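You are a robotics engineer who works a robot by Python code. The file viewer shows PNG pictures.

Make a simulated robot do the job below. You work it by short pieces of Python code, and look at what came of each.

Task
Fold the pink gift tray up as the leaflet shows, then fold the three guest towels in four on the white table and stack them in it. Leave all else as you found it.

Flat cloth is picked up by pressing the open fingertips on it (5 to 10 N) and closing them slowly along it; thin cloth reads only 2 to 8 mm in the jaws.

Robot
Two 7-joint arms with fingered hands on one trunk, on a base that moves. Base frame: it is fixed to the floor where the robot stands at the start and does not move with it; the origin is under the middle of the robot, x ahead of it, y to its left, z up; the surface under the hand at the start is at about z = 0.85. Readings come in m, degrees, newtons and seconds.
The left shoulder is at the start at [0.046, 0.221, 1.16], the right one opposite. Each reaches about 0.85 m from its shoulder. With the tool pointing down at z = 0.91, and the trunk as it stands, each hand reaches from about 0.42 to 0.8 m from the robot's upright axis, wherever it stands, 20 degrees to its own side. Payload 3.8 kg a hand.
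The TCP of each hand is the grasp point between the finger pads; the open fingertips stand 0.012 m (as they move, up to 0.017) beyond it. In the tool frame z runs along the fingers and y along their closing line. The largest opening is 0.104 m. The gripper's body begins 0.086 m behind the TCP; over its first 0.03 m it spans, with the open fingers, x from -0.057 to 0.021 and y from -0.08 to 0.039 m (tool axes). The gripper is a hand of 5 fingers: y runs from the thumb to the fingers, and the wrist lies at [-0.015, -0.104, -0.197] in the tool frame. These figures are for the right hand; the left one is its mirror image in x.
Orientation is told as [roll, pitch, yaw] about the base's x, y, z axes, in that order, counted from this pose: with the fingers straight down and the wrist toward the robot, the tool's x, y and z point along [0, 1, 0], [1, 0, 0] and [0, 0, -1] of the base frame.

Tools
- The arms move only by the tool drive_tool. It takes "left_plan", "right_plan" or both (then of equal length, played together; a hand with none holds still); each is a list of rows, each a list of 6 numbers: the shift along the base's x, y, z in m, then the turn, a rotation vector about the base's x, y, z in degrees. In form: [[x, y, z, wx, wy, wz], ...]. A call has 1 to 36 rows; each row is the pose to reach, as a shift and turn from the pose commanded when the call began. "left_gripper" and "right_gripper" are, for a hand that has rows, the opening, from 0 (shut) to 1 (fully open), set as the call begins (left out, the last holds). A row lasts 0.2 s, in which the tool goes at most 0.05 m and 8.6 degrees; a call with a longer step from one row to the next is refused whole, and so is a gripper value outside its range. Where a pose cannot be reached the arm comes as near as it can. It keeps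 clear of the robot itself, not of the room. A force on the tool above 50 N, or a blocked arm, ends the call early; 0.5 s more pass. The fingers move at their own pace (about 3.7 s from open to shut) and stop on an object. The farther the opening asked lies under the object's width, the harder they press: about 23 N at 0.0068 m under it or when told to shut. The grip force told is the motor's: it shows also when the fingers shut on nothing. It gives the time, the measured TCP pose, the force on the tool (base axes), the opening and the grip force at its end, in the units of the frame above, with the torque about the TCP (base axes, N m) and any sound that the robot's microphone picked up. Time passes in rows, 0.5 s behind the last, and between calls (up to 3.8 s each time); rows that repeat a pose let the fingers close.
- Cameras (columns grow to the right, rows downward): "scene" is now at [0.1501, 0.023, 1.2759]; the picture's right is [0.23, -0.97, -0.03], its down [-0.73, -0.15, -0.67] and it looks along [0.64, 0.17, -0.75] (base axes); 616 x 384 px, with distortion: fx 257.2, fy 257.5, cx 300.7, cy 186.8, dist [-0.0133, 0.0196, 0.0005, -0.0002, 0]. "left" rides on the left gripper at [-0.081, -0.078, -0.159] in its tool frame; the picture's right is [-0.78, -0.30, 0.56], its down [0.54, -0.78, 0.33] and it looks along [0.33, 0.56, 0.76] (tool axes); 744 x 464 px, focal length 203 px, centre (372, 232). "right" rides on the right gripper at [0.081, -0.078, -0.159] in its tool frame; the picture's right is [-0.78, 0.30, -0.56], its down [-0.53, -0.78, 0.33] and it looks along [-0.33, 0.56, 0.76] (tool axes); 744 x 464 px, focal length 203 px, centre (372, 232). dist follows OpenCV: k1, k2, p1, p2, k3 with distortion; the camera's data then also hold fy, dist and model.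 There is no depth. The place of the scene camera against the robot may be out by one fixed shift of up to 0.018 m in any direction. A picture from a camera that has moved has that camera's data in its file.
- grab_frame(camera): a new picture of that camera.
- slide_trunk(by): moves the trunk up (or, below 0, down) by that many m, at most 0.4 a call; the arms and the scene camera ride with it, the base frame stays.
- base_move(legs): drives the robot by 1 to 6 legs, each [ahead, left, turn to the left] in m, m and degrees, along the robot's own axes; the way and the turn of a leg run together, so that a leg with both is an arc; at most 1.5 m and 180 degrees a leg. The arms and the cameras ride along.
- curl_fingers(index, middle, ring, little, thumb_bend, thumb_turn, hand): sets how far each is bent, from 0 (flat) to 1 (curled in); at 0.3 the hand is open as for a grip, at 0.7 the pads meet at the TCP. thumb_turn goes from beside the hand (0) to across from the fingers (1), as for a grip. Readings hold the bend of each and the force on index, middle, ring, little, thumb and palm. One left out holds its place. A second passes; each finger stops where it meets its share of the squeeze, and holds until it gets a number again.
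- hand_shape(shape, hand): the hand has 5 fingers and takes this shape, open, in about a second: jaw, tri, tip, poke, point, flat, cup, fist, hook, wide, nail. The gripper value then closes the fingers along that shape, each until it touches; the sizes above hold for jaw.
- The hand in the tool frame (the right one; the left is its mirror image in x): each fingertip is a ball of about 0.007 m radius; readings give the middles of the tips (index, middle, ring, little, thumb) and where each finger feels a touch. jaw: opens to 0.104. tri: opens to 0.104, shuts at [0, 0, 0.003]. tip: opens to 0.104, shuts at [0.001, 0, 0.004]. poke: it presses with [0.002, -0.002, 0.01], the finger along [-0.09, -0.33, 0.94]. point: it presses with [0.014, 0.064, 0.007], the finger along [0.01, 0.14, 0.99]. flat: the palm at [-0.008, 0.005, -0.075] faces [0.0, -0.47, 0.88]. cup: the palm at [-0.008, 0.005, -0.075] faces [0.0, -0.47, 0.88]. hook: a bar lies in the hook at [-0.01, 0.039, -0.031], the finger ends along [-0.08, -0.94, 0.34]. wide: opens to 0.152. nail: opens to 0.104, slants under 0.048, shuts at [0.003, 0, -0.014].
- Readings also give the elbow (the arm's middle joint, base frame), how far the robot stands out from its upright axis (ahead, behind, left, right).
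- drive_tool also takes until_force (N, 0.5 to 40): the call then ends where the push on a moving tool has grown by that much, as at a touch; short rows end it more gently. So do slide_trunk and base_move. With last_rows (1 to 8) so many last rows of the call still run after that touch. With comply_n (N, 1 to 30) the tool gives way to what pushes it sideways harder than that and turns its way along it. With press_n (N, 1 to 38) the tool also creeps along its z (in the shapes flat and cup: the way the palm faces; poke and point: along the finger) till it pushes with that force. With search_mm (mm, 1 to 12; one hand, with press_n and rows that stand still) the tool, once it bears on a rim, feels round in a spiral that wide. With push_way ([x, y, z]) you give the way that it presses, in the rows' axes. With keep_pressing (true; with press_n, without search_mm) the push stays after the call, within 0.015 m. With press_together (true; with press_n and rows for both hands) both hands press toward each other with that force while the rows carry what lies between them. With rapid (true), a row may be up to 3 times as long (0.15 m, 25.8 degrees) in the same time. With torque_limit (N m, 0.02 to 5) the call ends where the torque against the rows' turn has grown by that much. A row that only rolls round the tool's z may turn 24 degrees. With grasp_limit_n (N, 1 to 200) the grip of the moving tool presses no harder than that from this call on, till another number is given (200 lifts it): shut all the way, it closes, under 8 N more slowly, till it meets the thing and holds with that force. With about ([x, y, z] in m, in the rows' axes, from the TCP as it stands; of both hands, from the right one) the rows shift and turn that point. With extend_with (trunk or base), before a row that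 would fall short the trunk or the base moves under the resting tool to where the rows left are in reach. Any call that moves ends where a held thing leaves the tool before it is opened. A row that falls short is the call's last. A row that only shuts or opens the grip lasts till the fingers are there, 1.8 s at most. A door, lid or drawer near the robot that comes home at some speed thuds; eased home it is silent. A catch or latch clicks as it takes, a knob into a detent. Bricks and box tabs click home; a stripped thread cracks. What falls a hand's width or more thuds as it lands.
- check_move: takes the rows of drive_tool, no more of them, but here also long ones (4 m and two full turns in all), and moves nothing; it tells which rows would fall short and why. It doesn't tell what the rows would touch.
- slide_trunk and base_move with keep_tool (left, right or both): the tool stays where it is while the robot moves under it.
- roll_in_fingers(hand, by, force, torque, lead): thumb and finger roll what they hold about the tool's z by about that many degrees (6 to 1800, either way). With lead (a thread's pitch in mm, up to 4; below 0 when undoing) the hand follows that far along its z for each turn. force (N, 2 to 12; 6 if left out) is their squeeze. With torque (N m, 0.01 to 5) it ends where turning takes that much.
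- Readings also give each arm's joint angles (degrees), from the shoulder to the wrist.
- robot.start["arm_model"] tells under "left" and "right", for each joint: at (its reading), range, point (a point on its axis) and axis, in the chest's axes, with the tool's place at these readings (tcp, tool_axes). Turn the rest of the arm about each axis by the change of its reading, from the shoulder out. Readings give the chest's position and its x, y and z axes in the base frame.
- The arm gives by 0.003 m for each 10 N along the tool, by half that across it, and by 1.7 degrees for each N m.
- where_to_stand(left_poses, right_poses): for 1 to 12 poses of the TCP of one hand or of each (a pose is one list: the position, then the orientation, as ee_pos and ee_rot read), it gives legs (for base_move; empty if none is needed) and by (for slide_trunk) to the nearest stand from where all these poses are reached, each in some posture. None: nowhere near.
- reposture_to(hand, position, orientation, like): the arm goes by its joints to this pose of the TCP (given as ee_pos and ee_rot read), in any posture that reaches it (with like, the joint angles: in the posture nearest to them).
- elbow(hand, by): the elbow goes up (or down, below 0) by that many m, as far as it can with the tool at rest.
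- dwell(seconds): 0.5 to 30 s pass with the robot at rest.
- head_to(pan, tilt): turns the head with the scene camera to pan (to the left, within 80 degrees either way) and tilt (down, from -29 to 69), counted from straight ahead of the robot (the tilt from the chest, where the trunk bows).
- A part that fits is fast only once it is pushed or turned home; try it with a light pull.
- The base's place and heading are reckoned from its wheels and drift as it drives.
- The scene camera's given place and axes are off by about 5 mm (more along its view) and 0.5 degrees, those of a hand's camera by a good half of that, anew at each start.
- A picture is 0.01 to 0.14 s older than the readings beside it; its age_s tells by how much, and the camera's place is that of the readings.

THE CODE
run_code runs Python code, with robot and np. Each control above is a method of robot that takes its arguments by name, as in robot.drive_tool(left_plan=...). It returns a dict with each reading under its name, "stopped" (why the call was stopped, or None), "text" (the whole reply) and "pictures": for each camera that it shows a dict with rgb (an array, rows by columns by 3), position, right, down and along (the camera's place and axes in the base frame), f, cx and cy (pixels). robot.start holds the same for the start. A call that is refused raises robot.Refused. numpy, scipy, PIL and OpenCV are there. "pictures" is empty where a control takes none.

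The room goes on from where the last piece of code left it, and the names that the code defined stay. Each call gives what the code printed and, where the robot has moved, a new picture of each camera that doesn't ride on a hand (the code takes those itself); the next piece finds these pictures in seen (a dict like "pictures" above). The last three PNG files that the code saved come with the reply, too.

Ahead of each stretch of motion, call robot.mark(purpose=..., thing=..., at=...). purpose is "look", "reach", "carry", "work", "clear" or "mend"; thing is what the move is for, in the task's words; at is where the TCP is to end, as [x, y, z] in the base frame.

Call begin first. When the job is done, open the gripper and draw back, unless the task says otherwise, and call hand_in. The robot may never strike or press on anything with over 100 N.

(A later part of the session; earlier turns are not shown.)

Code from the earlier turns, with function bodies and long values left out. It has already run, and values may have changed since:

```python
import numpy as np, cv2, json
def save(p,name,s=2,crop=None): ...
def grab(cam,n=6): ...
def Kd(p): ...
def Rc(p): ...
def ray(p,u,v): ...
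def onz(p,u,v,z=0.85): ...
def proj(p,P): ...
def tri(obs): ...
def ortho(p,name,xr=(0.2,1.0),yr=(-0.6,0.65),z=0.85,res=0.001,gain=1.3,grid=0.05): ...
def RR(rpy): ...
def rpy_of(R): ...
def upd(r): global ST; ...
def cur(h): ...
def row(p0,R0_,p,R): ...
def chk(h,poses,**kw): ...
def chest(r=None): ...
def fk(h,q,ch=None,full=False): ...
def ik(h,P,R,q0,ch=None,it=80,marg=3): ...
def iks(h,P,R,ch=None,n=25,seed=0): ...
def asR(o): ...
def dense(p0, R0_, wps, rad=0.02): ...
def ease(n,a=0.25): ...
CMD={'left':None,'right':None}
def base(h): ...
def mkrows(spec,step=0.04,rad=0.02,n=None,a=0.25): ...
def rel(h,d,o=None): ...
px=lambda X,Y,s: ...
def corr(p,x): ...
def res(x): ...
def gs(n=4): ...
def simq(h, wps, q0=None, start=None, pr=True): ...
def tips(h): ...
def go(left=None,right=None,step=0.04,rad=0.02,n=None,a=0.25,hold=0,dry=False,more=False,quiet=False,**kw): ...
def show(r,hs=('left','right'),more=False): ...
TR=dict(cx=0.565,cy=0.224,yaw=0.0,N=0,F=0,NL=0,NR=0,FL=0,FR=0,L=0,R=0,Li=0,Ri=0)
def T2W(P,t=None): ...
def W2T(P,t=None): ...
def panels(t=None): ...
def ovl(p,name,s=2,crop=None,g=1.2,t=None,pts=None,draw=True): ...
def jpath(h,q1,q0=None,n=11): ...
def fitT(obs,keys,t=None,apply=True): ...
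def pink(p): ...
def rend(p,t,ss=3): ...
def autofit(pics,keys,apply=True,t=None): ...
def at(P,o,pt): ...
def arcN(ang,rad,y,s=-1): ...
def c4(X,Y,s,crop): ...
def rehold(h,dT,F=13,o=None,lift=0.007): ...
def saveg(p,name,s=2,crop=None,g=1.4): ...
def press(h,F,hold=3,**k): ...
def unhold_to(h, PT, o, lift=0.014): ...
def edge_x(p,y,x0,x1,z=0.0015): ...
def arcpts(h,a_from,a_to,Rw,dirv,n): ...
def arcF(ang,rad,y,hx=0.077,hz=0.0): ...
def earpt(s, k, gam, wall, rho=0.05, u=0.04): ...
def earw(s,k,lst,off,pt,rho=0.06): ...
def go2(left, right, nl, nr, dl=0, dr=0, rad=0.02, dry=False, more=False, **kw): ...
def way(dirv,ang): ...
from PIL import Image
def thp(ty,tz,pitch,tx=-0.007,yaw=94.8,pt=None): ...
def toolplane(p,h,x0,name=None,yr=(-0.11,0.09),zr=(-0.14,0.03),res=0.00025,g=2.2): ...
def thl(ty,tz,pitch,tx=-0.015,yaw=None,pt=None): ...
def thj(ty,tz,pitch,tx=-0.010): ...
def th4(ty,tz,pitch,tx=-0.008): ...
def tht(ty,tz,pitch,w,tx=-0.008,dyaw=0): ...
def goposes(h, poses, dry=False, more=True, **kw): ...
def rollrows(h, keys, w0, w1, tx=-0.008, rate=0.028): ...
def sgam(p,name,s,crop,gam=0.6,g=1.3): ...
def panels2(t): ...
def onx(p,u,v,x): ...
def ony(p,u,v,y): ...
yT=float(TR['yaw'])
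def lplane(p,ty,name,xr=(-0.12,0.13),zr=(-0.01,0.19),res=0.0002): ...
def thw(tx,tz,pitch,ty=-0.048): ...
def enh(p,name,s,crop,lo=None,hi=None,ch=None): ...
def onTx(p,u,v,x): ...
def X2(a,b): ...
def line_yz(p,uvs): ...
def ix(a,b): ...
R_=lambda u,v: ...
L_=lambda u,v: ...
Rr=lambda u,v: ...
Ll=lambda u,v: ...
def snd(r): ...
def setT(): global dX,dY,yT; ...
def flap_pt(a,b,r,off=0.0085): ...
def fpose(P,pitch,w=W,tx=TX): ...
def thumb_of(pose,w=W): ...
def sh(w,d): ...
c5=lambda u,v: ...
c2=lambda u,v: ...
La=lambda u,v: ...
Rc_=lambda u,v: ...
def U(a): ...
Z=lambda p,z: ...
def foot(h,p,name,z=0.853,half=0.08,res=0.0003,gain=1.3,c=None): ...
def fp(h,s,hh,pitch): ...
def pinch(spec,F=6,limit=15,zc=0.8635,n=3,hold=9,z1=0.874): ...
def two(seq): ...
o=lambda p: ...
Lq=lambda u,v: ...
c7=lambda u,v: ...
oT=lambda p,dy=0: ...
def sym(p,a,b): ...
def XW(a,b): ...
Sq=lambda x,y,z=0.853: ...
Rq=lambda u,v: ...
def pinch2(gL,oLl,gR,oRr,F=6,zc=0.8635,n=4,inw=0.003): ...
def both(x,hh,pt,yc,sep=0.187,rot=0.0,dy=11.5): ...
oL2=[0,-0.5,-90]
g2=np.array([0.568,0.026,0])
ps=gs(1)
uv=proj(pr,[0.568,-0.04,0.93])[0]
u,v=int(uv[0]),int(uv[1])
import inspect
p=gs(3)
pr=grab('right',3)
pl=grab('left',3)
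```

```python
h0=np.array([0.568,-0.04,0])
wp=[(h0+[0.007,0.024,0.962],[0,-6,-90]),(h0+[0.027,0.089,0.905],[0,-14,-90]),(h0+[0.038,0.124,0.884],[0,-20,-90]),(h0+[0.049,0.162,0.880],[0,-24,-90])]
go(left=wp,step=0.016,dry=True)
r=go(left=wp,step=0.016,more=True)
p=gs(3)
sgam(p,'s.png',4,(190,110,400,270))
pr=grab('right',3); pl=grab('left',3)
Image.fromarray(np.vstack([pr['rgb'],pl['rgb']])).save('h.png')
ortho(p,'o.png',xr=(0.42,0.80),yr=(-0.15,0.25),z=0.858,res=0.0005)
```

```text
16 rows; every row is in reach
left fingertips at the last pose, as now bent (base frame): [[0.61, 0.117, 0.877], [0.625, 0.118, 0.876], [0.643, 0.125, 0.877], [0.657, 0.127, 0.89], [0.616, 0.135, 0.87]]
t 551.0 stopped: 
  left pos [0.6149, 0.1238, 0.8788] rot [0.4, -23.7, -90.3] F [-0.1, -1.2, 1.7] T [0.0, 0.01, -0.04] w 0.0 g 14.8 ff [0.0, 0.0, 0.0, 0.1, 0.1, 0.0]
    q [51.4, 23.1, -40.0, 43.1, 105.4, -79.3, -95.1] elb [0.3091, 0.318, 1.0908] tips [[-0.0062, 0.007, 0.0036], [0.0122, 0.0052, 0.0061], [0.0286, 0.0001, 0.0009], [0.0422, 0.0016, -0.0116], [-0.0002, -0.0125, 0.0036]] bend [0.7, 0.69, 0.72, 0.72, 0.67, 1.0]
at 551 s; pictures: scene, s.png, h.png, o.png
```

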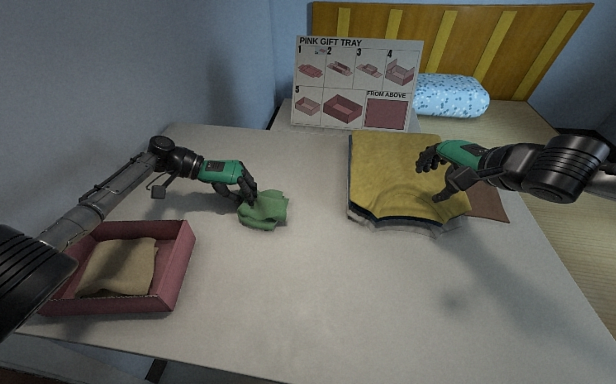

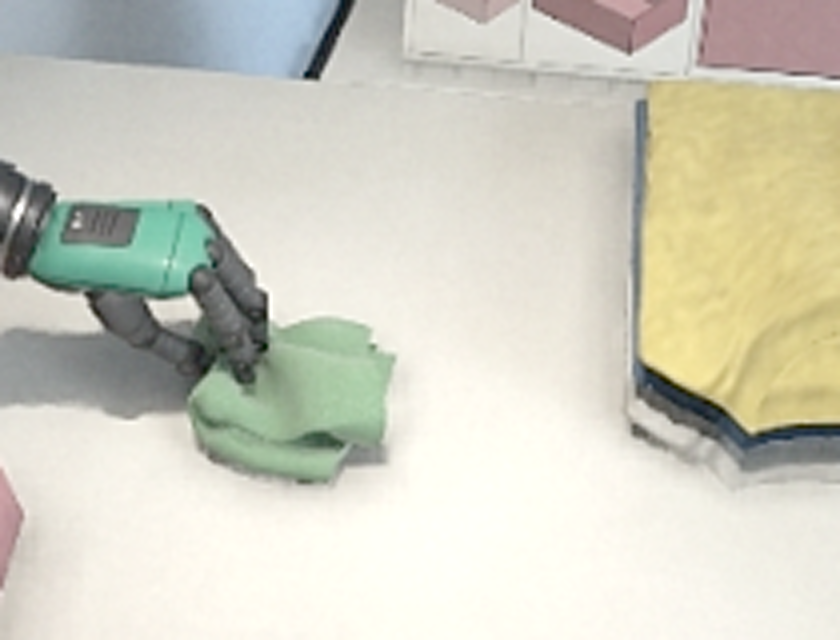

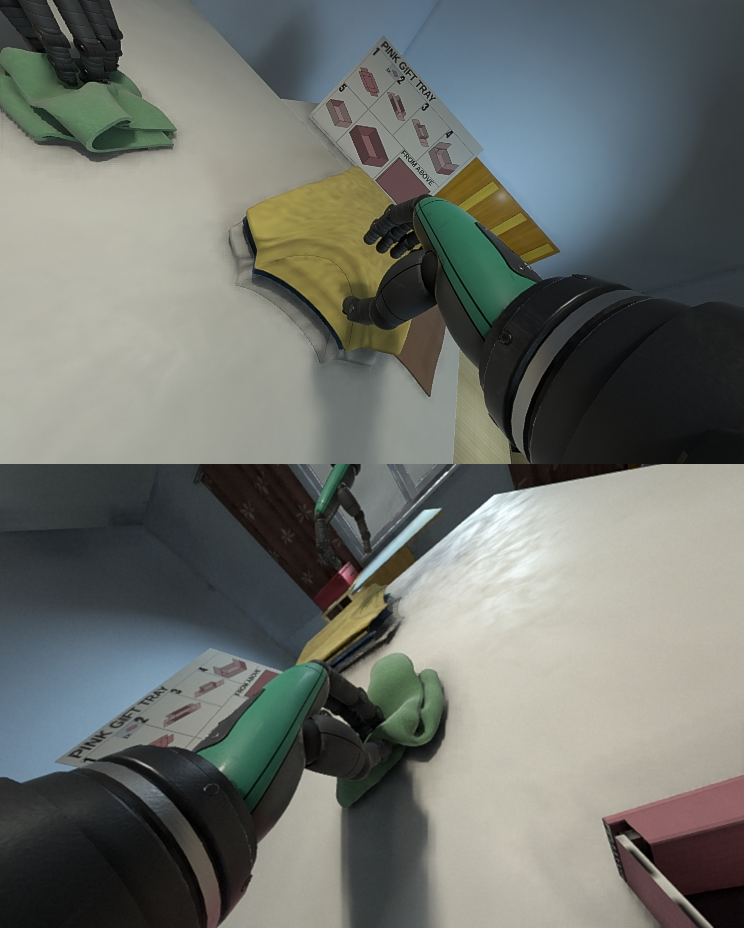

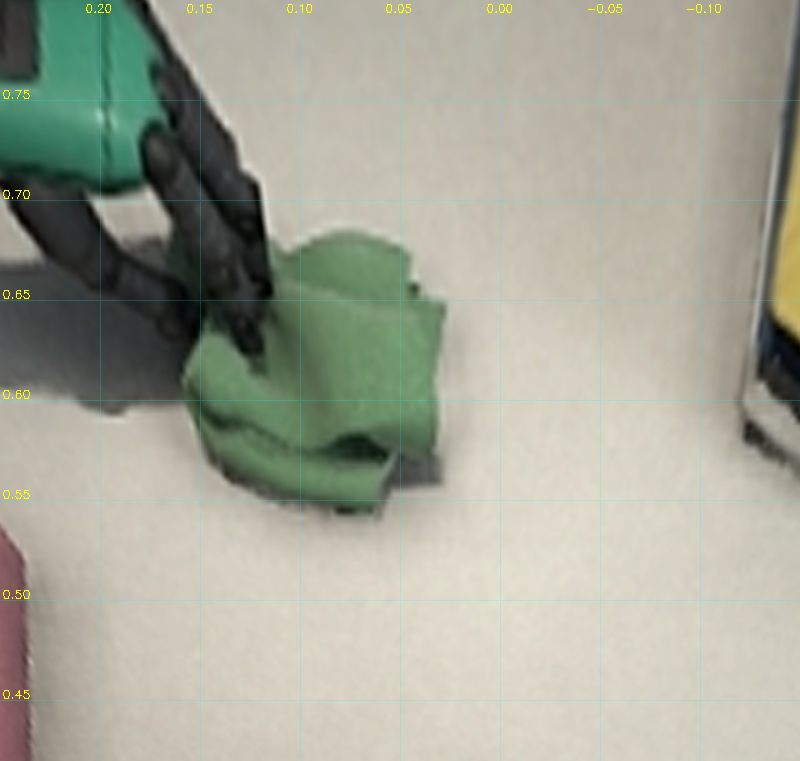

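```python
robot.mark(purpose="clear",thing="green guest towel",at=[0.617,0.180,0.925])
c0=np.array([0.617,0.122,0])
seq=[(0.002,0.880,-23),(0.006,0.880,-21),(0.010,0.880,-18),(0.014,0.880,-15),(0.019,0.880,-12),(0.025,0.880,-9),(0.033,0.880,-6),(0.042,0.881,-4),(0.050,0.886,-2),(0.056,0.902,-1),(0.058,0.925,0)]
r=goposes('left',[(c0+[0,a,b],[0,c,-90]) for a,b,c in seq],left_gripper=0.42)
p=gs(3)
sgam(p,'s.png',4,(190,110,400,270))
pr=grab('right',3); pl=grab('left',3)
Image.fromarray(np.vstack([pr['rgb'],pl['rgb']])).save('h.png')
a=ortho(p,None,xr=(0.48,0.76),yr=(-0.04,0.24),z=0.865,res=0.0005,grid=0.02)
b=foot('left',pl,None,z=0.865,half=0.14,res=0.0005,c=np.array([0.62,0.10,0]))
Image.fromarray(np.hstack([a[:560,:560],b[:560,:560]])).save('o.png')
```

```text
t 553.7 stopped: 
  left pos [0.615, 0.1826, 0.9231] rot [0.3, 0.2, -89.7] F [0.0, -0.5, -0.4] T [0.06, 0.03, 0.0] w 0.0437 g 0.0 ff [0.0, 0.0, 0.0, 0.1, 0.0, 0.0]
    q [58.2, 33.5, -50.2, 61.7, 91.7, -80.5, -74.6] elb [0.3081, 0.3629, 1.127] tips [[-0.0053, 0.0284, 0.0038], [0.0112, 0.0295, 0.004], [0.0273, 0.0304, 0.0003], [0.0418, 0.0316, -0.0126], [-0.0002, -0.0301, 0.0032]] bend [0.53, 0.54, 0.53, 0.53, 0.53, 1.0]
at 554 s; pictures: scene, s.png, h.png, o.png
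```

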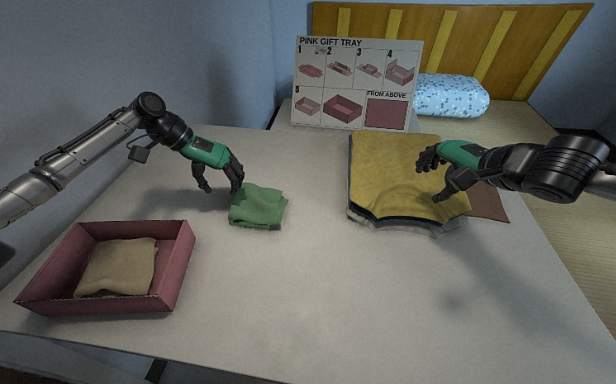

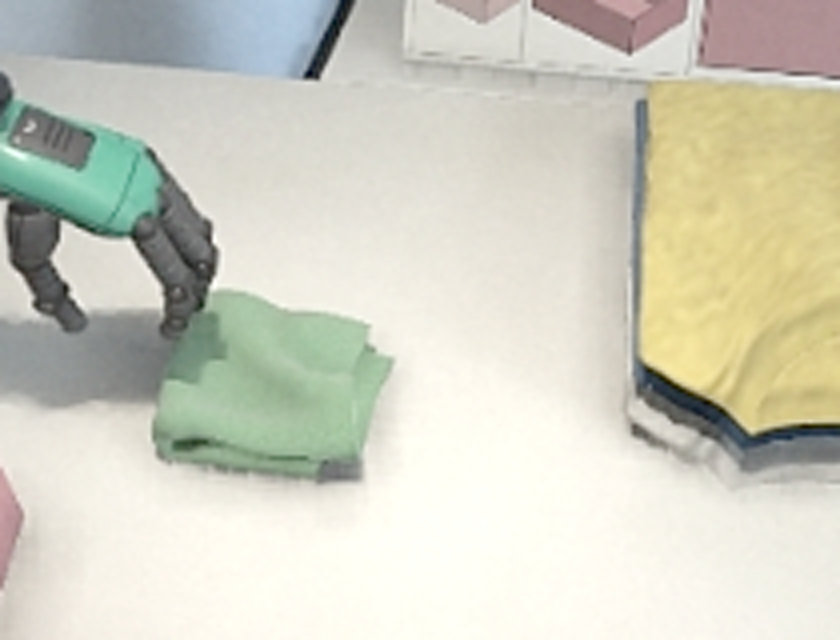

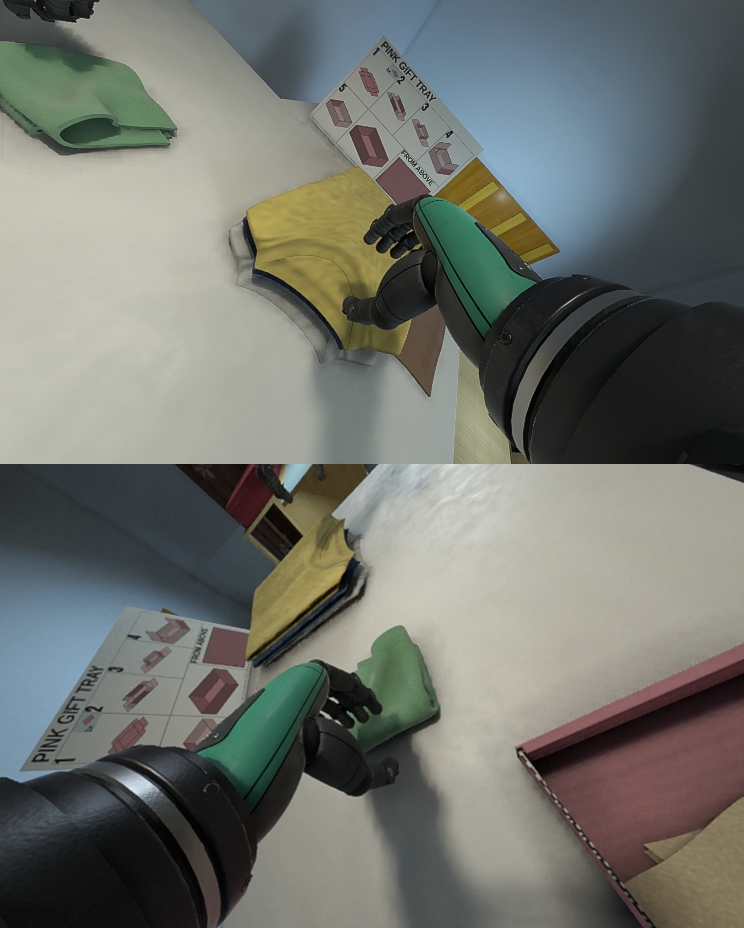

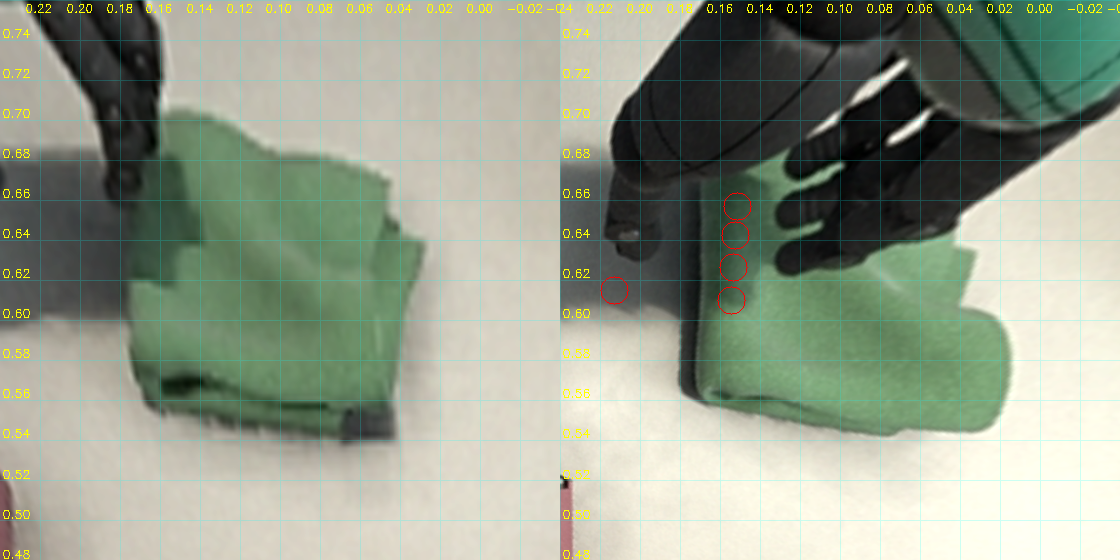

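```python
g=np.array([0.617,0.153,0])
robot.mark(purpose="reach",thing="folded green guest towel",at=[0.617,0.153,0.866])
r=pinch({'left':(g,[0,-5,-92])},F=7,zc=0.869,z1=0.895,n=5,hold=5)
show(r,('left',),True)
p=gs(3)
sgam(p,'s.png',4,(190,110,400,270))
pr=grab('right',3); pl=grab('left',3)
Image.fromarray(np.vstack([pr['rgb'],pl['rgb']])).save('h.png')
print(TR if 'TR' in globals() else None, yT)
```

```text
t 555.8 stopped: 
  left pos [0.6153, 0.1547, 0.8692] rot [0.4, -5.1, -92.1] F [-0.1, 0.8, 6.0] T [-0.14, 0.04, -0.03] w 0.0437 g 0.1 ff [0.0, 0.1, 0.0, 0.1, 0.1, 0.0]
  * left_mean force [0.46, 0.19, 5.51]
  * right_mean force [-0.1, 0.35, -0.26]
t 558.9 stopped: 
  left pos [0.6155, 0.1536, 0.871] rot [0.6, -5.1, -92.2] F [1.1, -2.4, 7.3] T [-0.04, -0.03, -0.01] w 0.0005 g 15.1 ff [0.0, 0.0, 0.1, 0.1, 0.0, 0.0]
  * left_mean force [0.81, -2.43, 7.55]
  * right_mean force [-0.15, 0.33, -0.28]
t 558.9 stopped: 
  left pos [0.6155, 0.1536, 0.871] rot [0.6, -5.1, -92.2] F [1.1, -2.4, 7.3] T [-0.04, -0.03, -0.01] w 0.0005 g 15.1 ff [0.0, 0.0, 0.1, 0.1, 0.0, 0.0]
    q [55.2, 26.8, -48.9, 51.2, 93.5, -77.5, -85.0] elb [0.313, 0.3321, 1.1069] tips [[-0.0068, 0.0087, 0.0049], [0.0107, 0.0083, 0.0046], [0.0274, 0.0016, 0.0005], [0.0421, 0.003, -0.0125], [-0.0006, -0.0115, 0.0034]] bend [0.67, 0.69, 0.71, 0.72, 0.68, 1.0]
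  * left_mean force [0.81, -2.43, 7.55]
  * right_mean force [-0.15, 0.33, -0.28]
{'cx': np.float64(0.4422150535625077), 'cy': np.float64(0.3557755023776836), 'yaw': np.float64(2.0246712907972415), 'N': np.float64(89.58810595710933), 'F': np.float64(89.46316658926399), 'NL': 90, 'NR': 90, 'FL': 90, 'FR': 90, 'L': 90, 'R': 90, 'Li': 180, 'Ri': 180} 2.0246712907972415
at 559 s; pictures: scene, s.png, h.png
```

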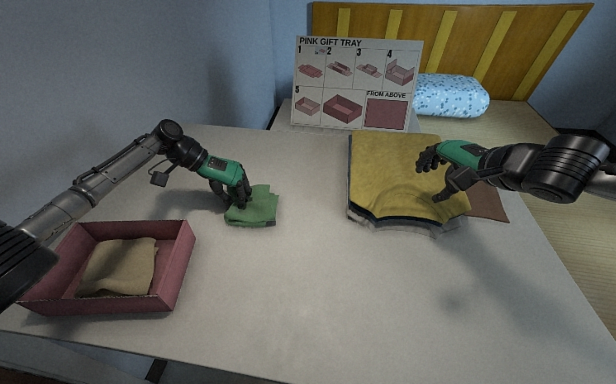

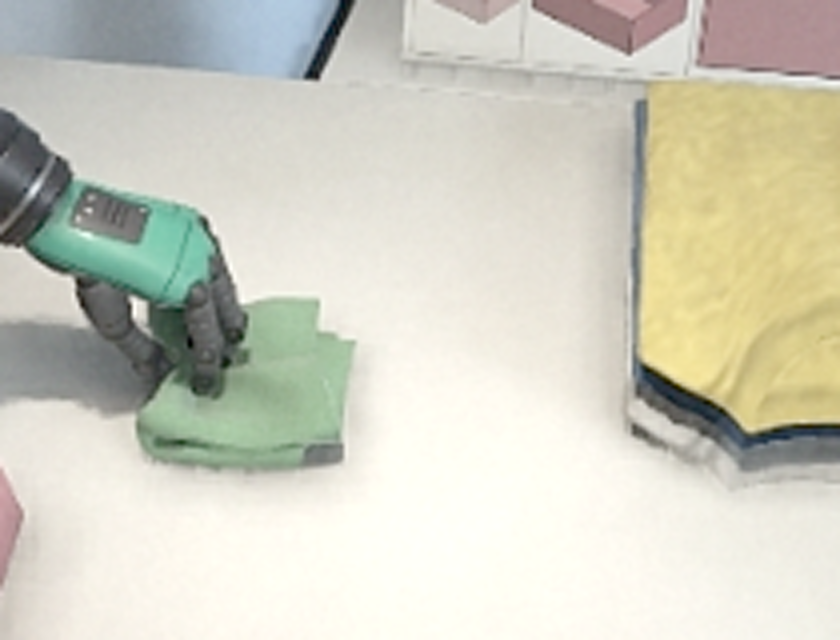

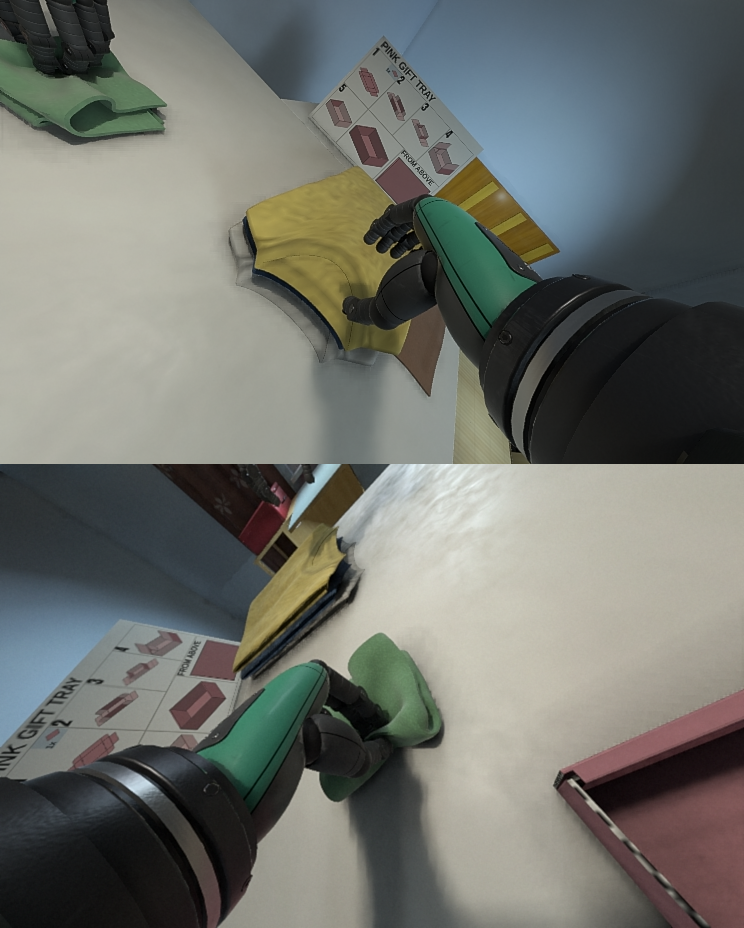

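```python
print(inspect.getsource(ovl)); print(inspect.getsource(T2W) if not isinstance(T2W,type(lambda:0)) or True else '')
a=ortho(p,None,xr=(0.30,0.60),yr=(0.18,0.54),z=0.922,res=0.0006,grid=0.02,gain=1.8)
b=ortho(p,None,xr=(0.30,0.60),yr=(0.18,0.54),z=0.872,res=0.0006,grid=0.02,gain=1.8)
Image.fromarray(np.hstack([a,b])).save('o.png')
for X in (-0.083,0.083):
    for Y in (-0.118,0.118): print(T2W(X,Y,0.072).round(3))
```

```text
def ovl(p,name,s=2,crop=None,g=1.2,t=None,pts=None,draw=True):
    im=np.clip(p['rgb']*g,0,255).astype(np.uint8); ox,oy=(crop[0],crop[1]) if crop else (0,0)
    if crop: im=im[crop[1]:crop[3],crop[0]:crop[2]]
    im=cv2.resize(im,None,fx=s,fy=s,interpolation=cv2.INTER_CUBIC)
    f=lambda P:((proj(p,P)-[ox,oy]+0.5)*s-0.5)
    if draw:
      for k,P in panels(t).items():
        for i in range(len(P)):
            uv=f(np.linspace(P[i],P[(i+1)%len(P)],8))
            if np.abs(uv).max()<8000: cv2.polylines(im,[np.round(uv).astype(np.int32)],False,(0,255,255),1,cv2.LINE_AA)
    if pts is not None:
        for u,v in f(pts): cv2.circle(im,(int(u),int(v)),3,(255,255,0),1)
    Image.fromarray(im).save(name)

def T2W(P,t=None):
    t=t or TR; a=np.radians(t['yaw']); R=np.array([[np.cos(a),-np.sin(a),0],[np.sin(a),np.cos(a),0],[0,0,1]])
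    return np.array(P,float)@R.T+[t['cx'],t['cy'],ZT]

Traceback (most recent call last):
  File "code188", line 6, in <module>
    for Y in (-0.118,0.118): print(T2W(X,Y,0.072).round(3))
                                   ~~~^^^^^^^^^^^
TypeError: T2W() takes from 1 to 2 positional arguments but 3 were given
at 559 s; pictures: o.png
```

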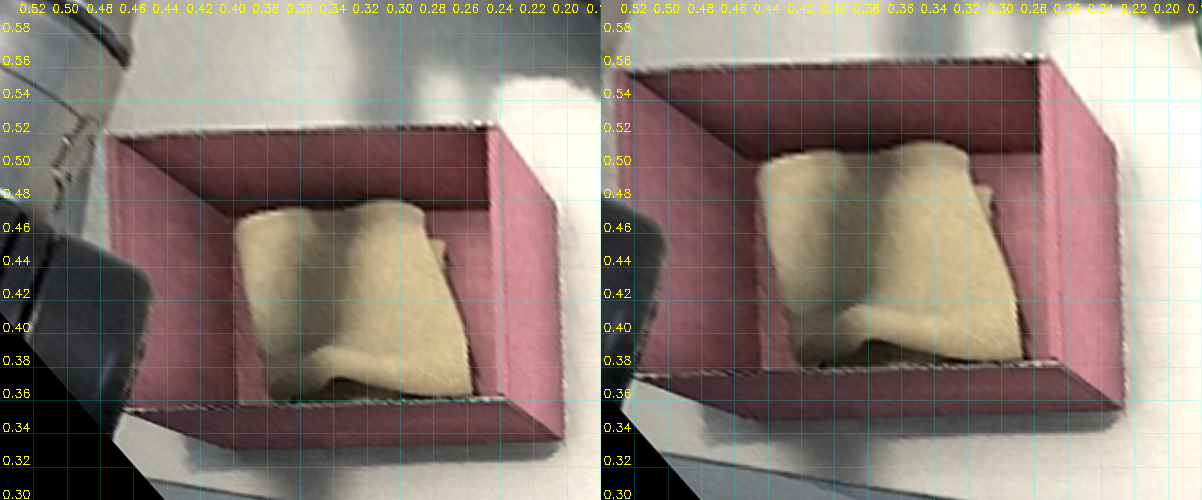

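```python
e=T2W([-0.002,-0.045,0.228])
robot.mark(purpose="carry",thing="folded green guest towel",at=[float(v) for v in T2W([0.0,0.05,0.055])])
wp=[(np.array([0.612,0.140,0.93]),[0,-5,-92]),(np.array([0.585,0.135,1.03]),[0,-6,-91]),(np.array([0.51,0.215,1.08]),[0,-8,-89]),(e,oT(-10,2))]
go(left=wp,step=0.028,rad=0.04,dry=True)
r=go(left=wp,step=0.028,rad=0.04,more=True)
p=gs(3)
sgam(p,'s.png',3,(0,60,300,340))
pr=grab('right',3); pl=grab('left',3)
Image.fromarray(np.vstack([pr['rgb'],pl['rgb']])).save('h.png')
```

```text
17 rows; every row is in reach
left fingertips at the last pose, as now bent (base frame): [[0.434, 0.303, 1.073], [0.451, 0.305, 1.073], [0.468, 0.313, 1.077], [0.482, 0.315, 1.089], [0.438, 0.324, 1.071]]
t 562.8 stopped: 
  left pos [0.4395, 0.3129, 1.0767] rot [0.4, -9.9, -86.0] F [0.3, -0.3, -0.7] T [0.04, 0.04, -0.03] w 0.0005 g 15.3 ff [0.1, 0.0, 0.1, 0.0, 0.0, 0.0]
    q [24.1, 87.6, -20.6, 105.1, 132.9, -76.3, -75.1] elb [0.1202, 0.512, 1.2462] tips [[-0.0068, 0.0087, 0.0049], [0.0107, 0.0083, 0.0046], [0.0287, 0.0009, 0.0004], [0.0421, 0.003, -0.0125], [-0.0003, -0.0106, 0.003]] bend [0.67, 0.68, 0.71, 0.72, 0.68, 1.0]
at 563 s; pictures: scene, s.png, h.png
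```

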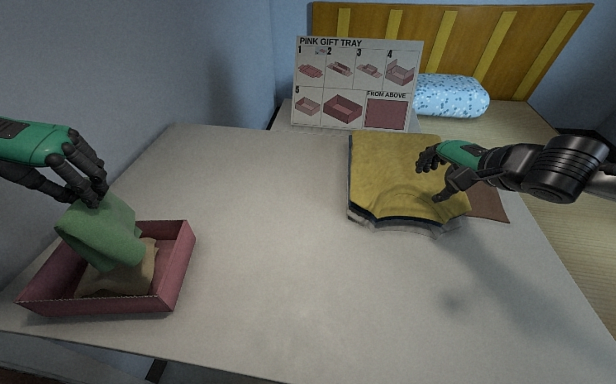

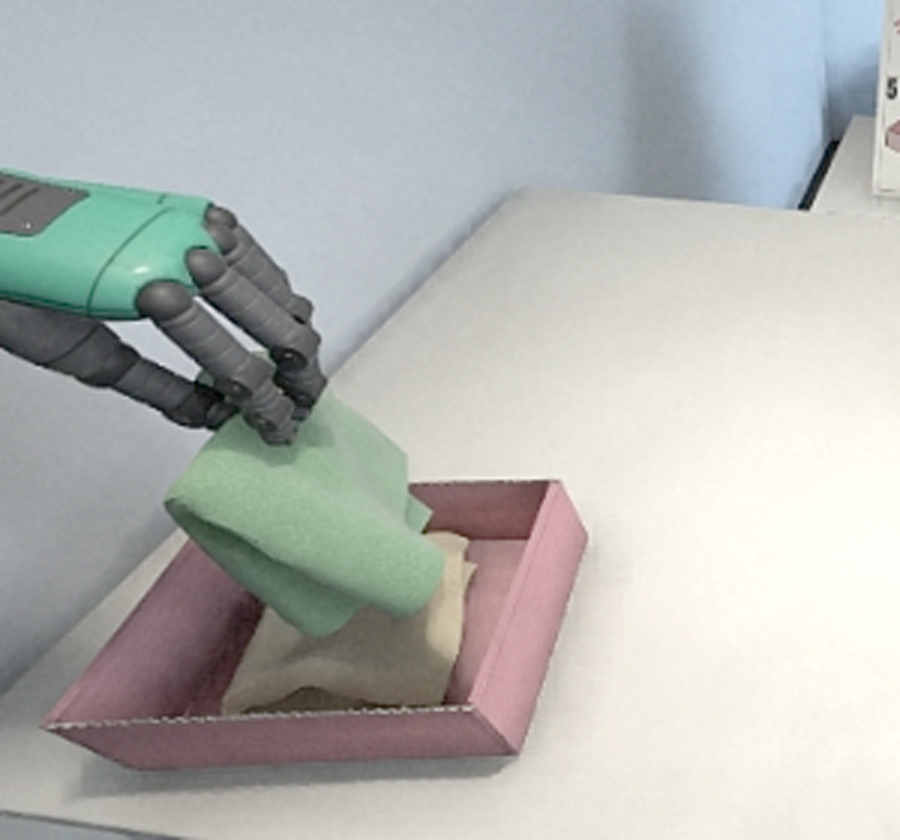

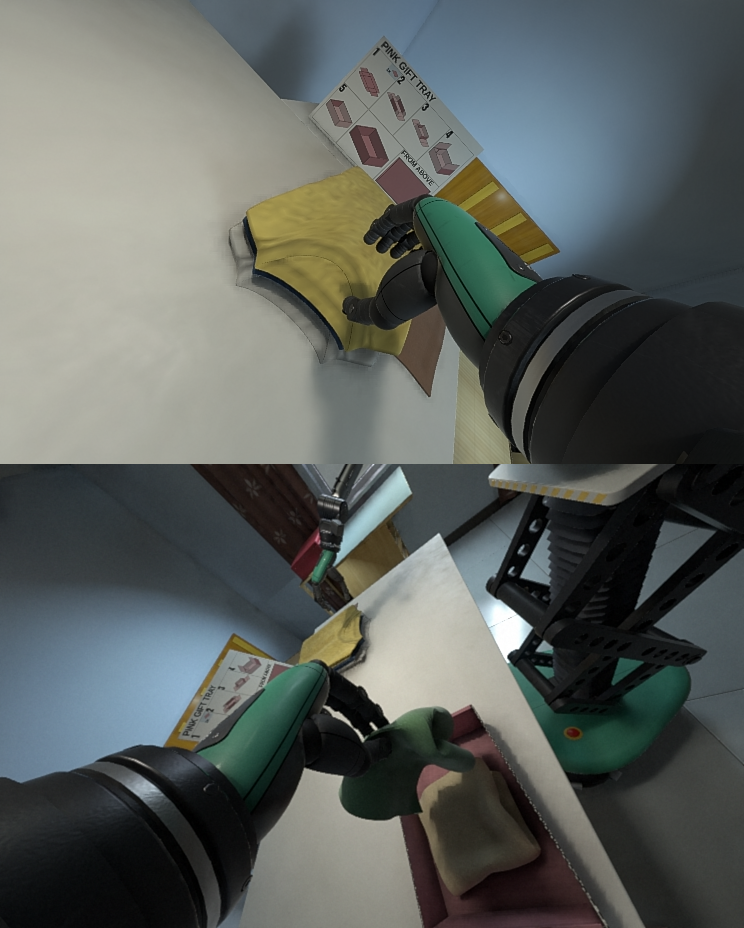

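```python
sgam(pl,'l.png',4,(320,210,560,440),gam=0.55)
sgam(p,'s.png',7,(40,170,170,310))
```

```text
at 563 s; pictures: l.png, s.png
```

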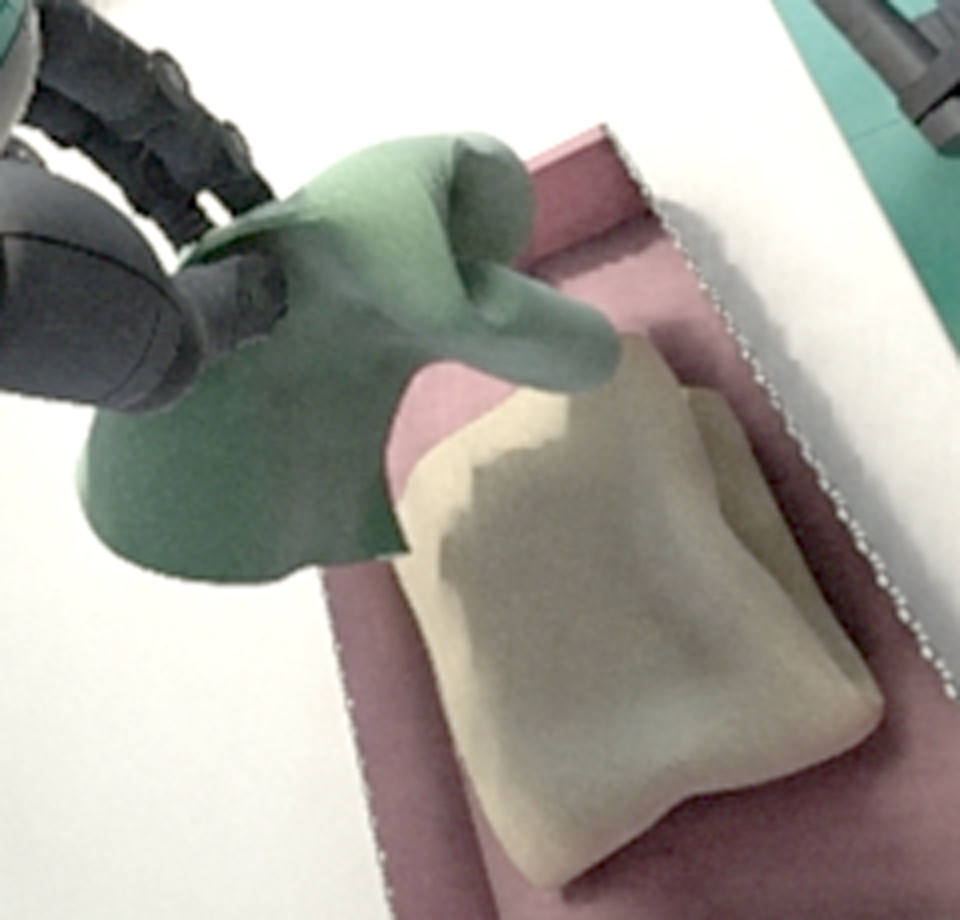

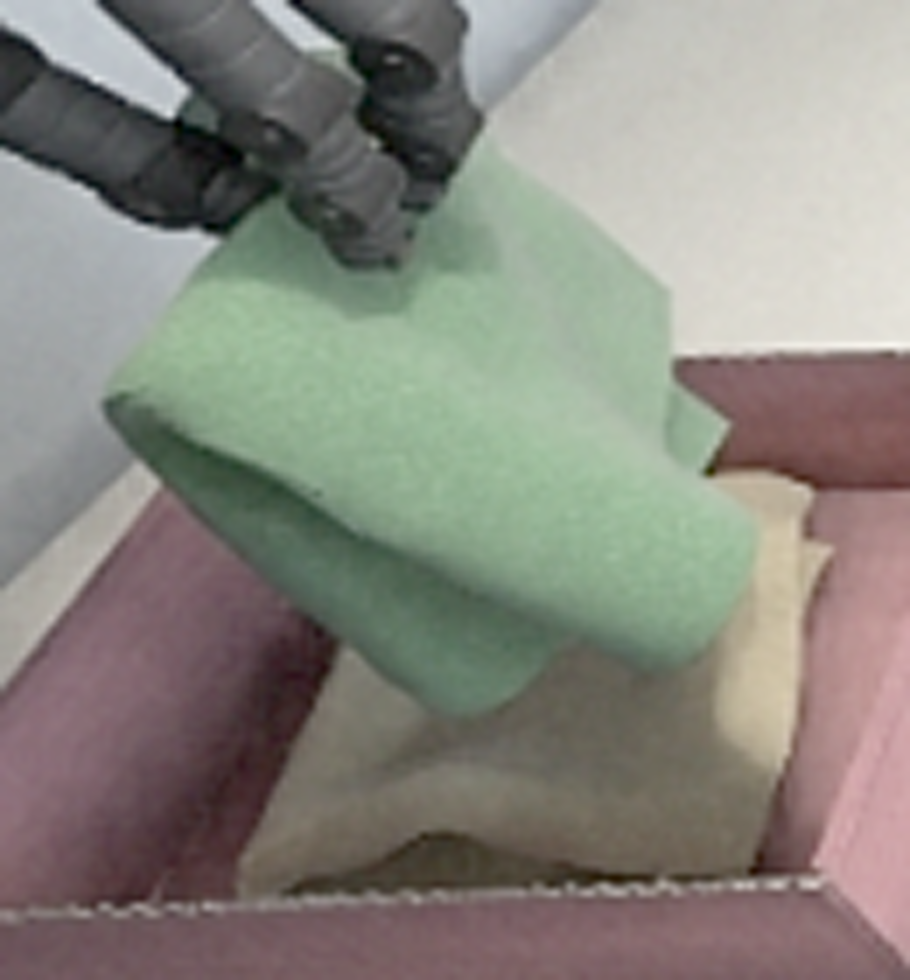

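```python
L=lambda u,v:(pl,(320+(u+0.5)/4-0.5,210+(v+0.5)/4-0.5)); S=lambda u,v:(p,(40+(u+0.5)/7-0.5,170+(v+0.5)/7-0.5))
print('bottom near',X2(L(612,365),S(470,708)))
print('top near',X2(L(520,200),S(700,640)))
print('crease near',X2(L(460,300),S(108,400)))
print('tcp',W2T(cur('left')[0]))
for nm,uv in dict(b_nl=(882,712),b_fl=(548,885),b_fr=(400,490),b_nr=(640,335)).items():
    print(nm,W2T(onz(pl,*L(*uv)[1],0.868)).round(3))
print('far low corner ray'); 
for z in (0.94,0.96,0.98): print(W2T(onz(pl,*L(408,550)[1],z)).round(3), W2T(onz(p,*S(728,425)[1],z)).round(3))
```

```text
bottom near (array([-0.0509, -0.0245,  0.0953]), np.float64(0.0043))
top near (array([-0.0471, -0.0822,  0.109 ]), np.float64(0.013))
crease near (array([-0.0454, -0.0115,  0.2125]), np.float64(0.0055))
tcp [-0.00422814 -0.04275281  0.2267    ]
b_nl [-0.064  0.067  0.018]
b_fl [0.05  0.09  0.018]
b_fr [ 0.059 -0.033  0.018]
b_nr [-0.057 -0.053  0.018]
far low corner ray
[0.032 0.003 0.09 ] [ 0.04  -0.049  0.09 ]
[0.023 0.007 0.11 ] [ 0.025 -0.064  0.11 ]
[0.015 0.012 0.13 ] [ 0.009 -0.079  0.13 ]
at 563 s; pictures: none, as the robot has not moved
```

```python
wp=[(T2W([-0.002,-0.055,0.190]),oT(-10,0)),(T2W([-0.002,-0.084,0.160]),oT(-10,-4)),(T2W([-0.002,-0.068,0.133]),oT(-10,-4)),(T2W([-0.002,-0.003,0.081]),oT(-10,-2)),(T2W([-0.001,0.030,0.063]),oT(-9,0)),(T2W([0.0,0.050,0.057]),oT(-8,0))]
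x=go(left=wp,step=0.016,rad=0.012,dry=True)
if 'every row is in reach' in x['text']:
    r=go(left=wp,step=0.016,rad=0.012,more=True)
    p=gs(3)
    sgam(p,'s.png',4,(0,120,230,340))
    pl=grab('left',3)
    sgam(pl,'l.png',3,(270,130,620,440),gam=0.55)
```

```text
19 rows; every row is in reach
left fingertips at the last pose, as now bent (base frame): [[0.432, 0.398, 0.902], [0.45, 0.4, 0.902], [0.466, 0.408, 0.906], [0.48, 0.408, 0.918], [0.438, 0.418, 0.901]]
t 568.6 stopped: 
  left pos [0.4383, 0.4083, 0.9058] rot [0.1, -7.6, -88.1] F [-0.1, -0.6, -0.2] T [0.02, 0.0, 0.0] w 0.0003 g 14.9 ff [0.0, 0.1, 0.0, 0.1, 0.0, 0.0]
    q [17.6, 75.7, -28.8, 81.2, 123.6, -79.2, -100.5] elb [0.1342, 0.5001, 1.178] tips [[-0.0068, 0.0087, 0.0049], [0.0107, 0.0083, 0.0046], [0.0287, 0.0009, 0.0004], [0.0421, 0.003, -0.0125], [-0.0014, -0.0105, 0.0024]] bend [0.67, 0.69, 0.71, 0.72, 0.68, 1.0]
at 569 s; pictures: scene, s.png, l.png
```

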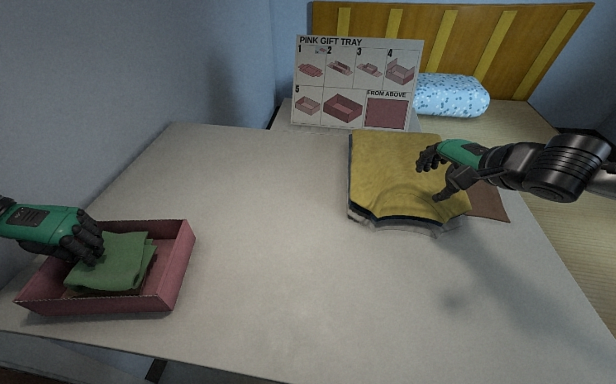

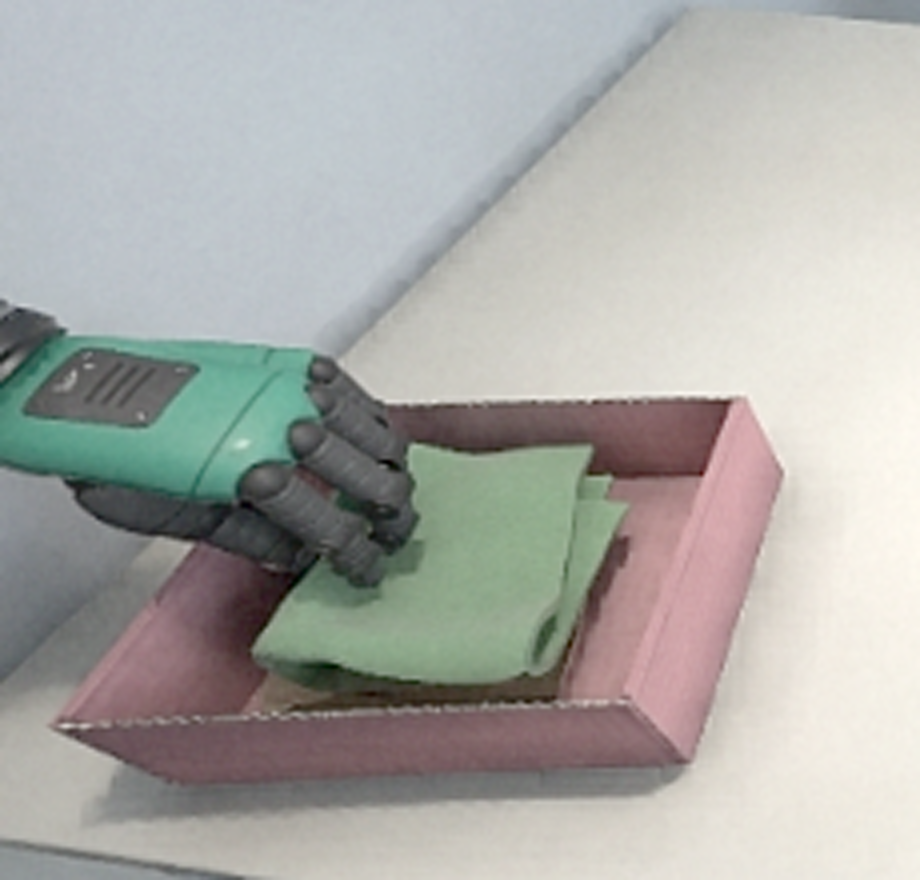

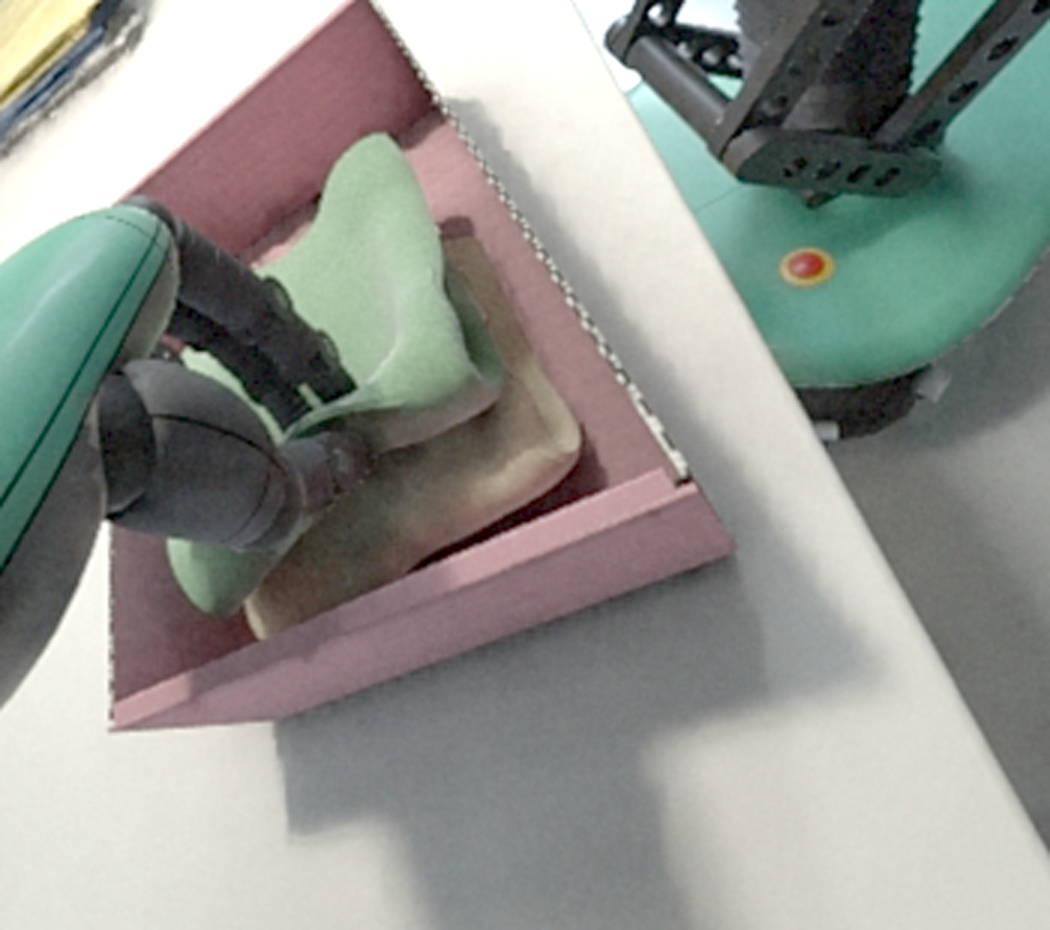

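```python
robot.mark(purpose="clear",thing="green guest towel",at=[float(v) for v in T2W([0.01,0.04,0.16])])
seq=[(0.052,0.055,-8),(0.055,0.053,-7),(0.058,0.053,-6),(0.061,0.053,-5),(0.064,0.055,-4),(0.066,0.060,-4),(0.067,0.072,-4),(0.066,0.092,-5),(0.061,0.118,-6),(0.052,0.143,-7),(0.04,0.16,-8)]
r=goposes('left',[(T2W([0.0 if i<8 else 0.003*(i-7),a,b]),oT(c,0 if i<8 else 2*(i-7))) for i,(a,b,c) in enumerate(seq)],left_gripper=0.33)
p=gs(3)
sgam(p,'s.png',4,(0,120,230,340))
pl=grab('left',3)
sgam(pl,'l.png',3,(270,130,620,440),gam=0.55)
pr=grab('right',3)
a=ortho(p,None,xr=(0.45,0.95),yr=(-0.65,-0.10),z=0.853,res=0.001,grid=0.05,gain=1.5)
b=ortho(pr,None,xr=(0.45,0.95),yr=(-0.65,-0.10),z=0.853,res=0.001,grid=0.05,gain=1.5)
Image.fromarray(np.hstack([a,b])).save('o.png')
```

```text
t 571.8 stopped: 
  left pos [0.4476, 0.3984, 1.0083] rot [0.4, -7.8, -82.0] F [0.0, -0.2, -0.4] T [0.03, 0.01, 0.01] w 0.0333 g 0.0 ff [0.0, 0.0, 0.0, 0.0, 0.0, 0.0]
    q [17.2, 88.5, -23.7, 91.6, 133.8, -76.0, -89.4] elb [0.1178, 0.5129, 1.2429] tips [[-0.005, 0.0248, 0.004], [0.0109, 0.0245, 0.0037], [0.0272, 0.0245, 0.0001], [0.0419, 0.0262, -0.0117], [0.0003, -0.0254, 0.0028]] bend [0.57, 0.57, 0.57, 0.57, 0.57, 1.0]
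at 572 s; pictures: scene, s.png, l.png, o.png
```

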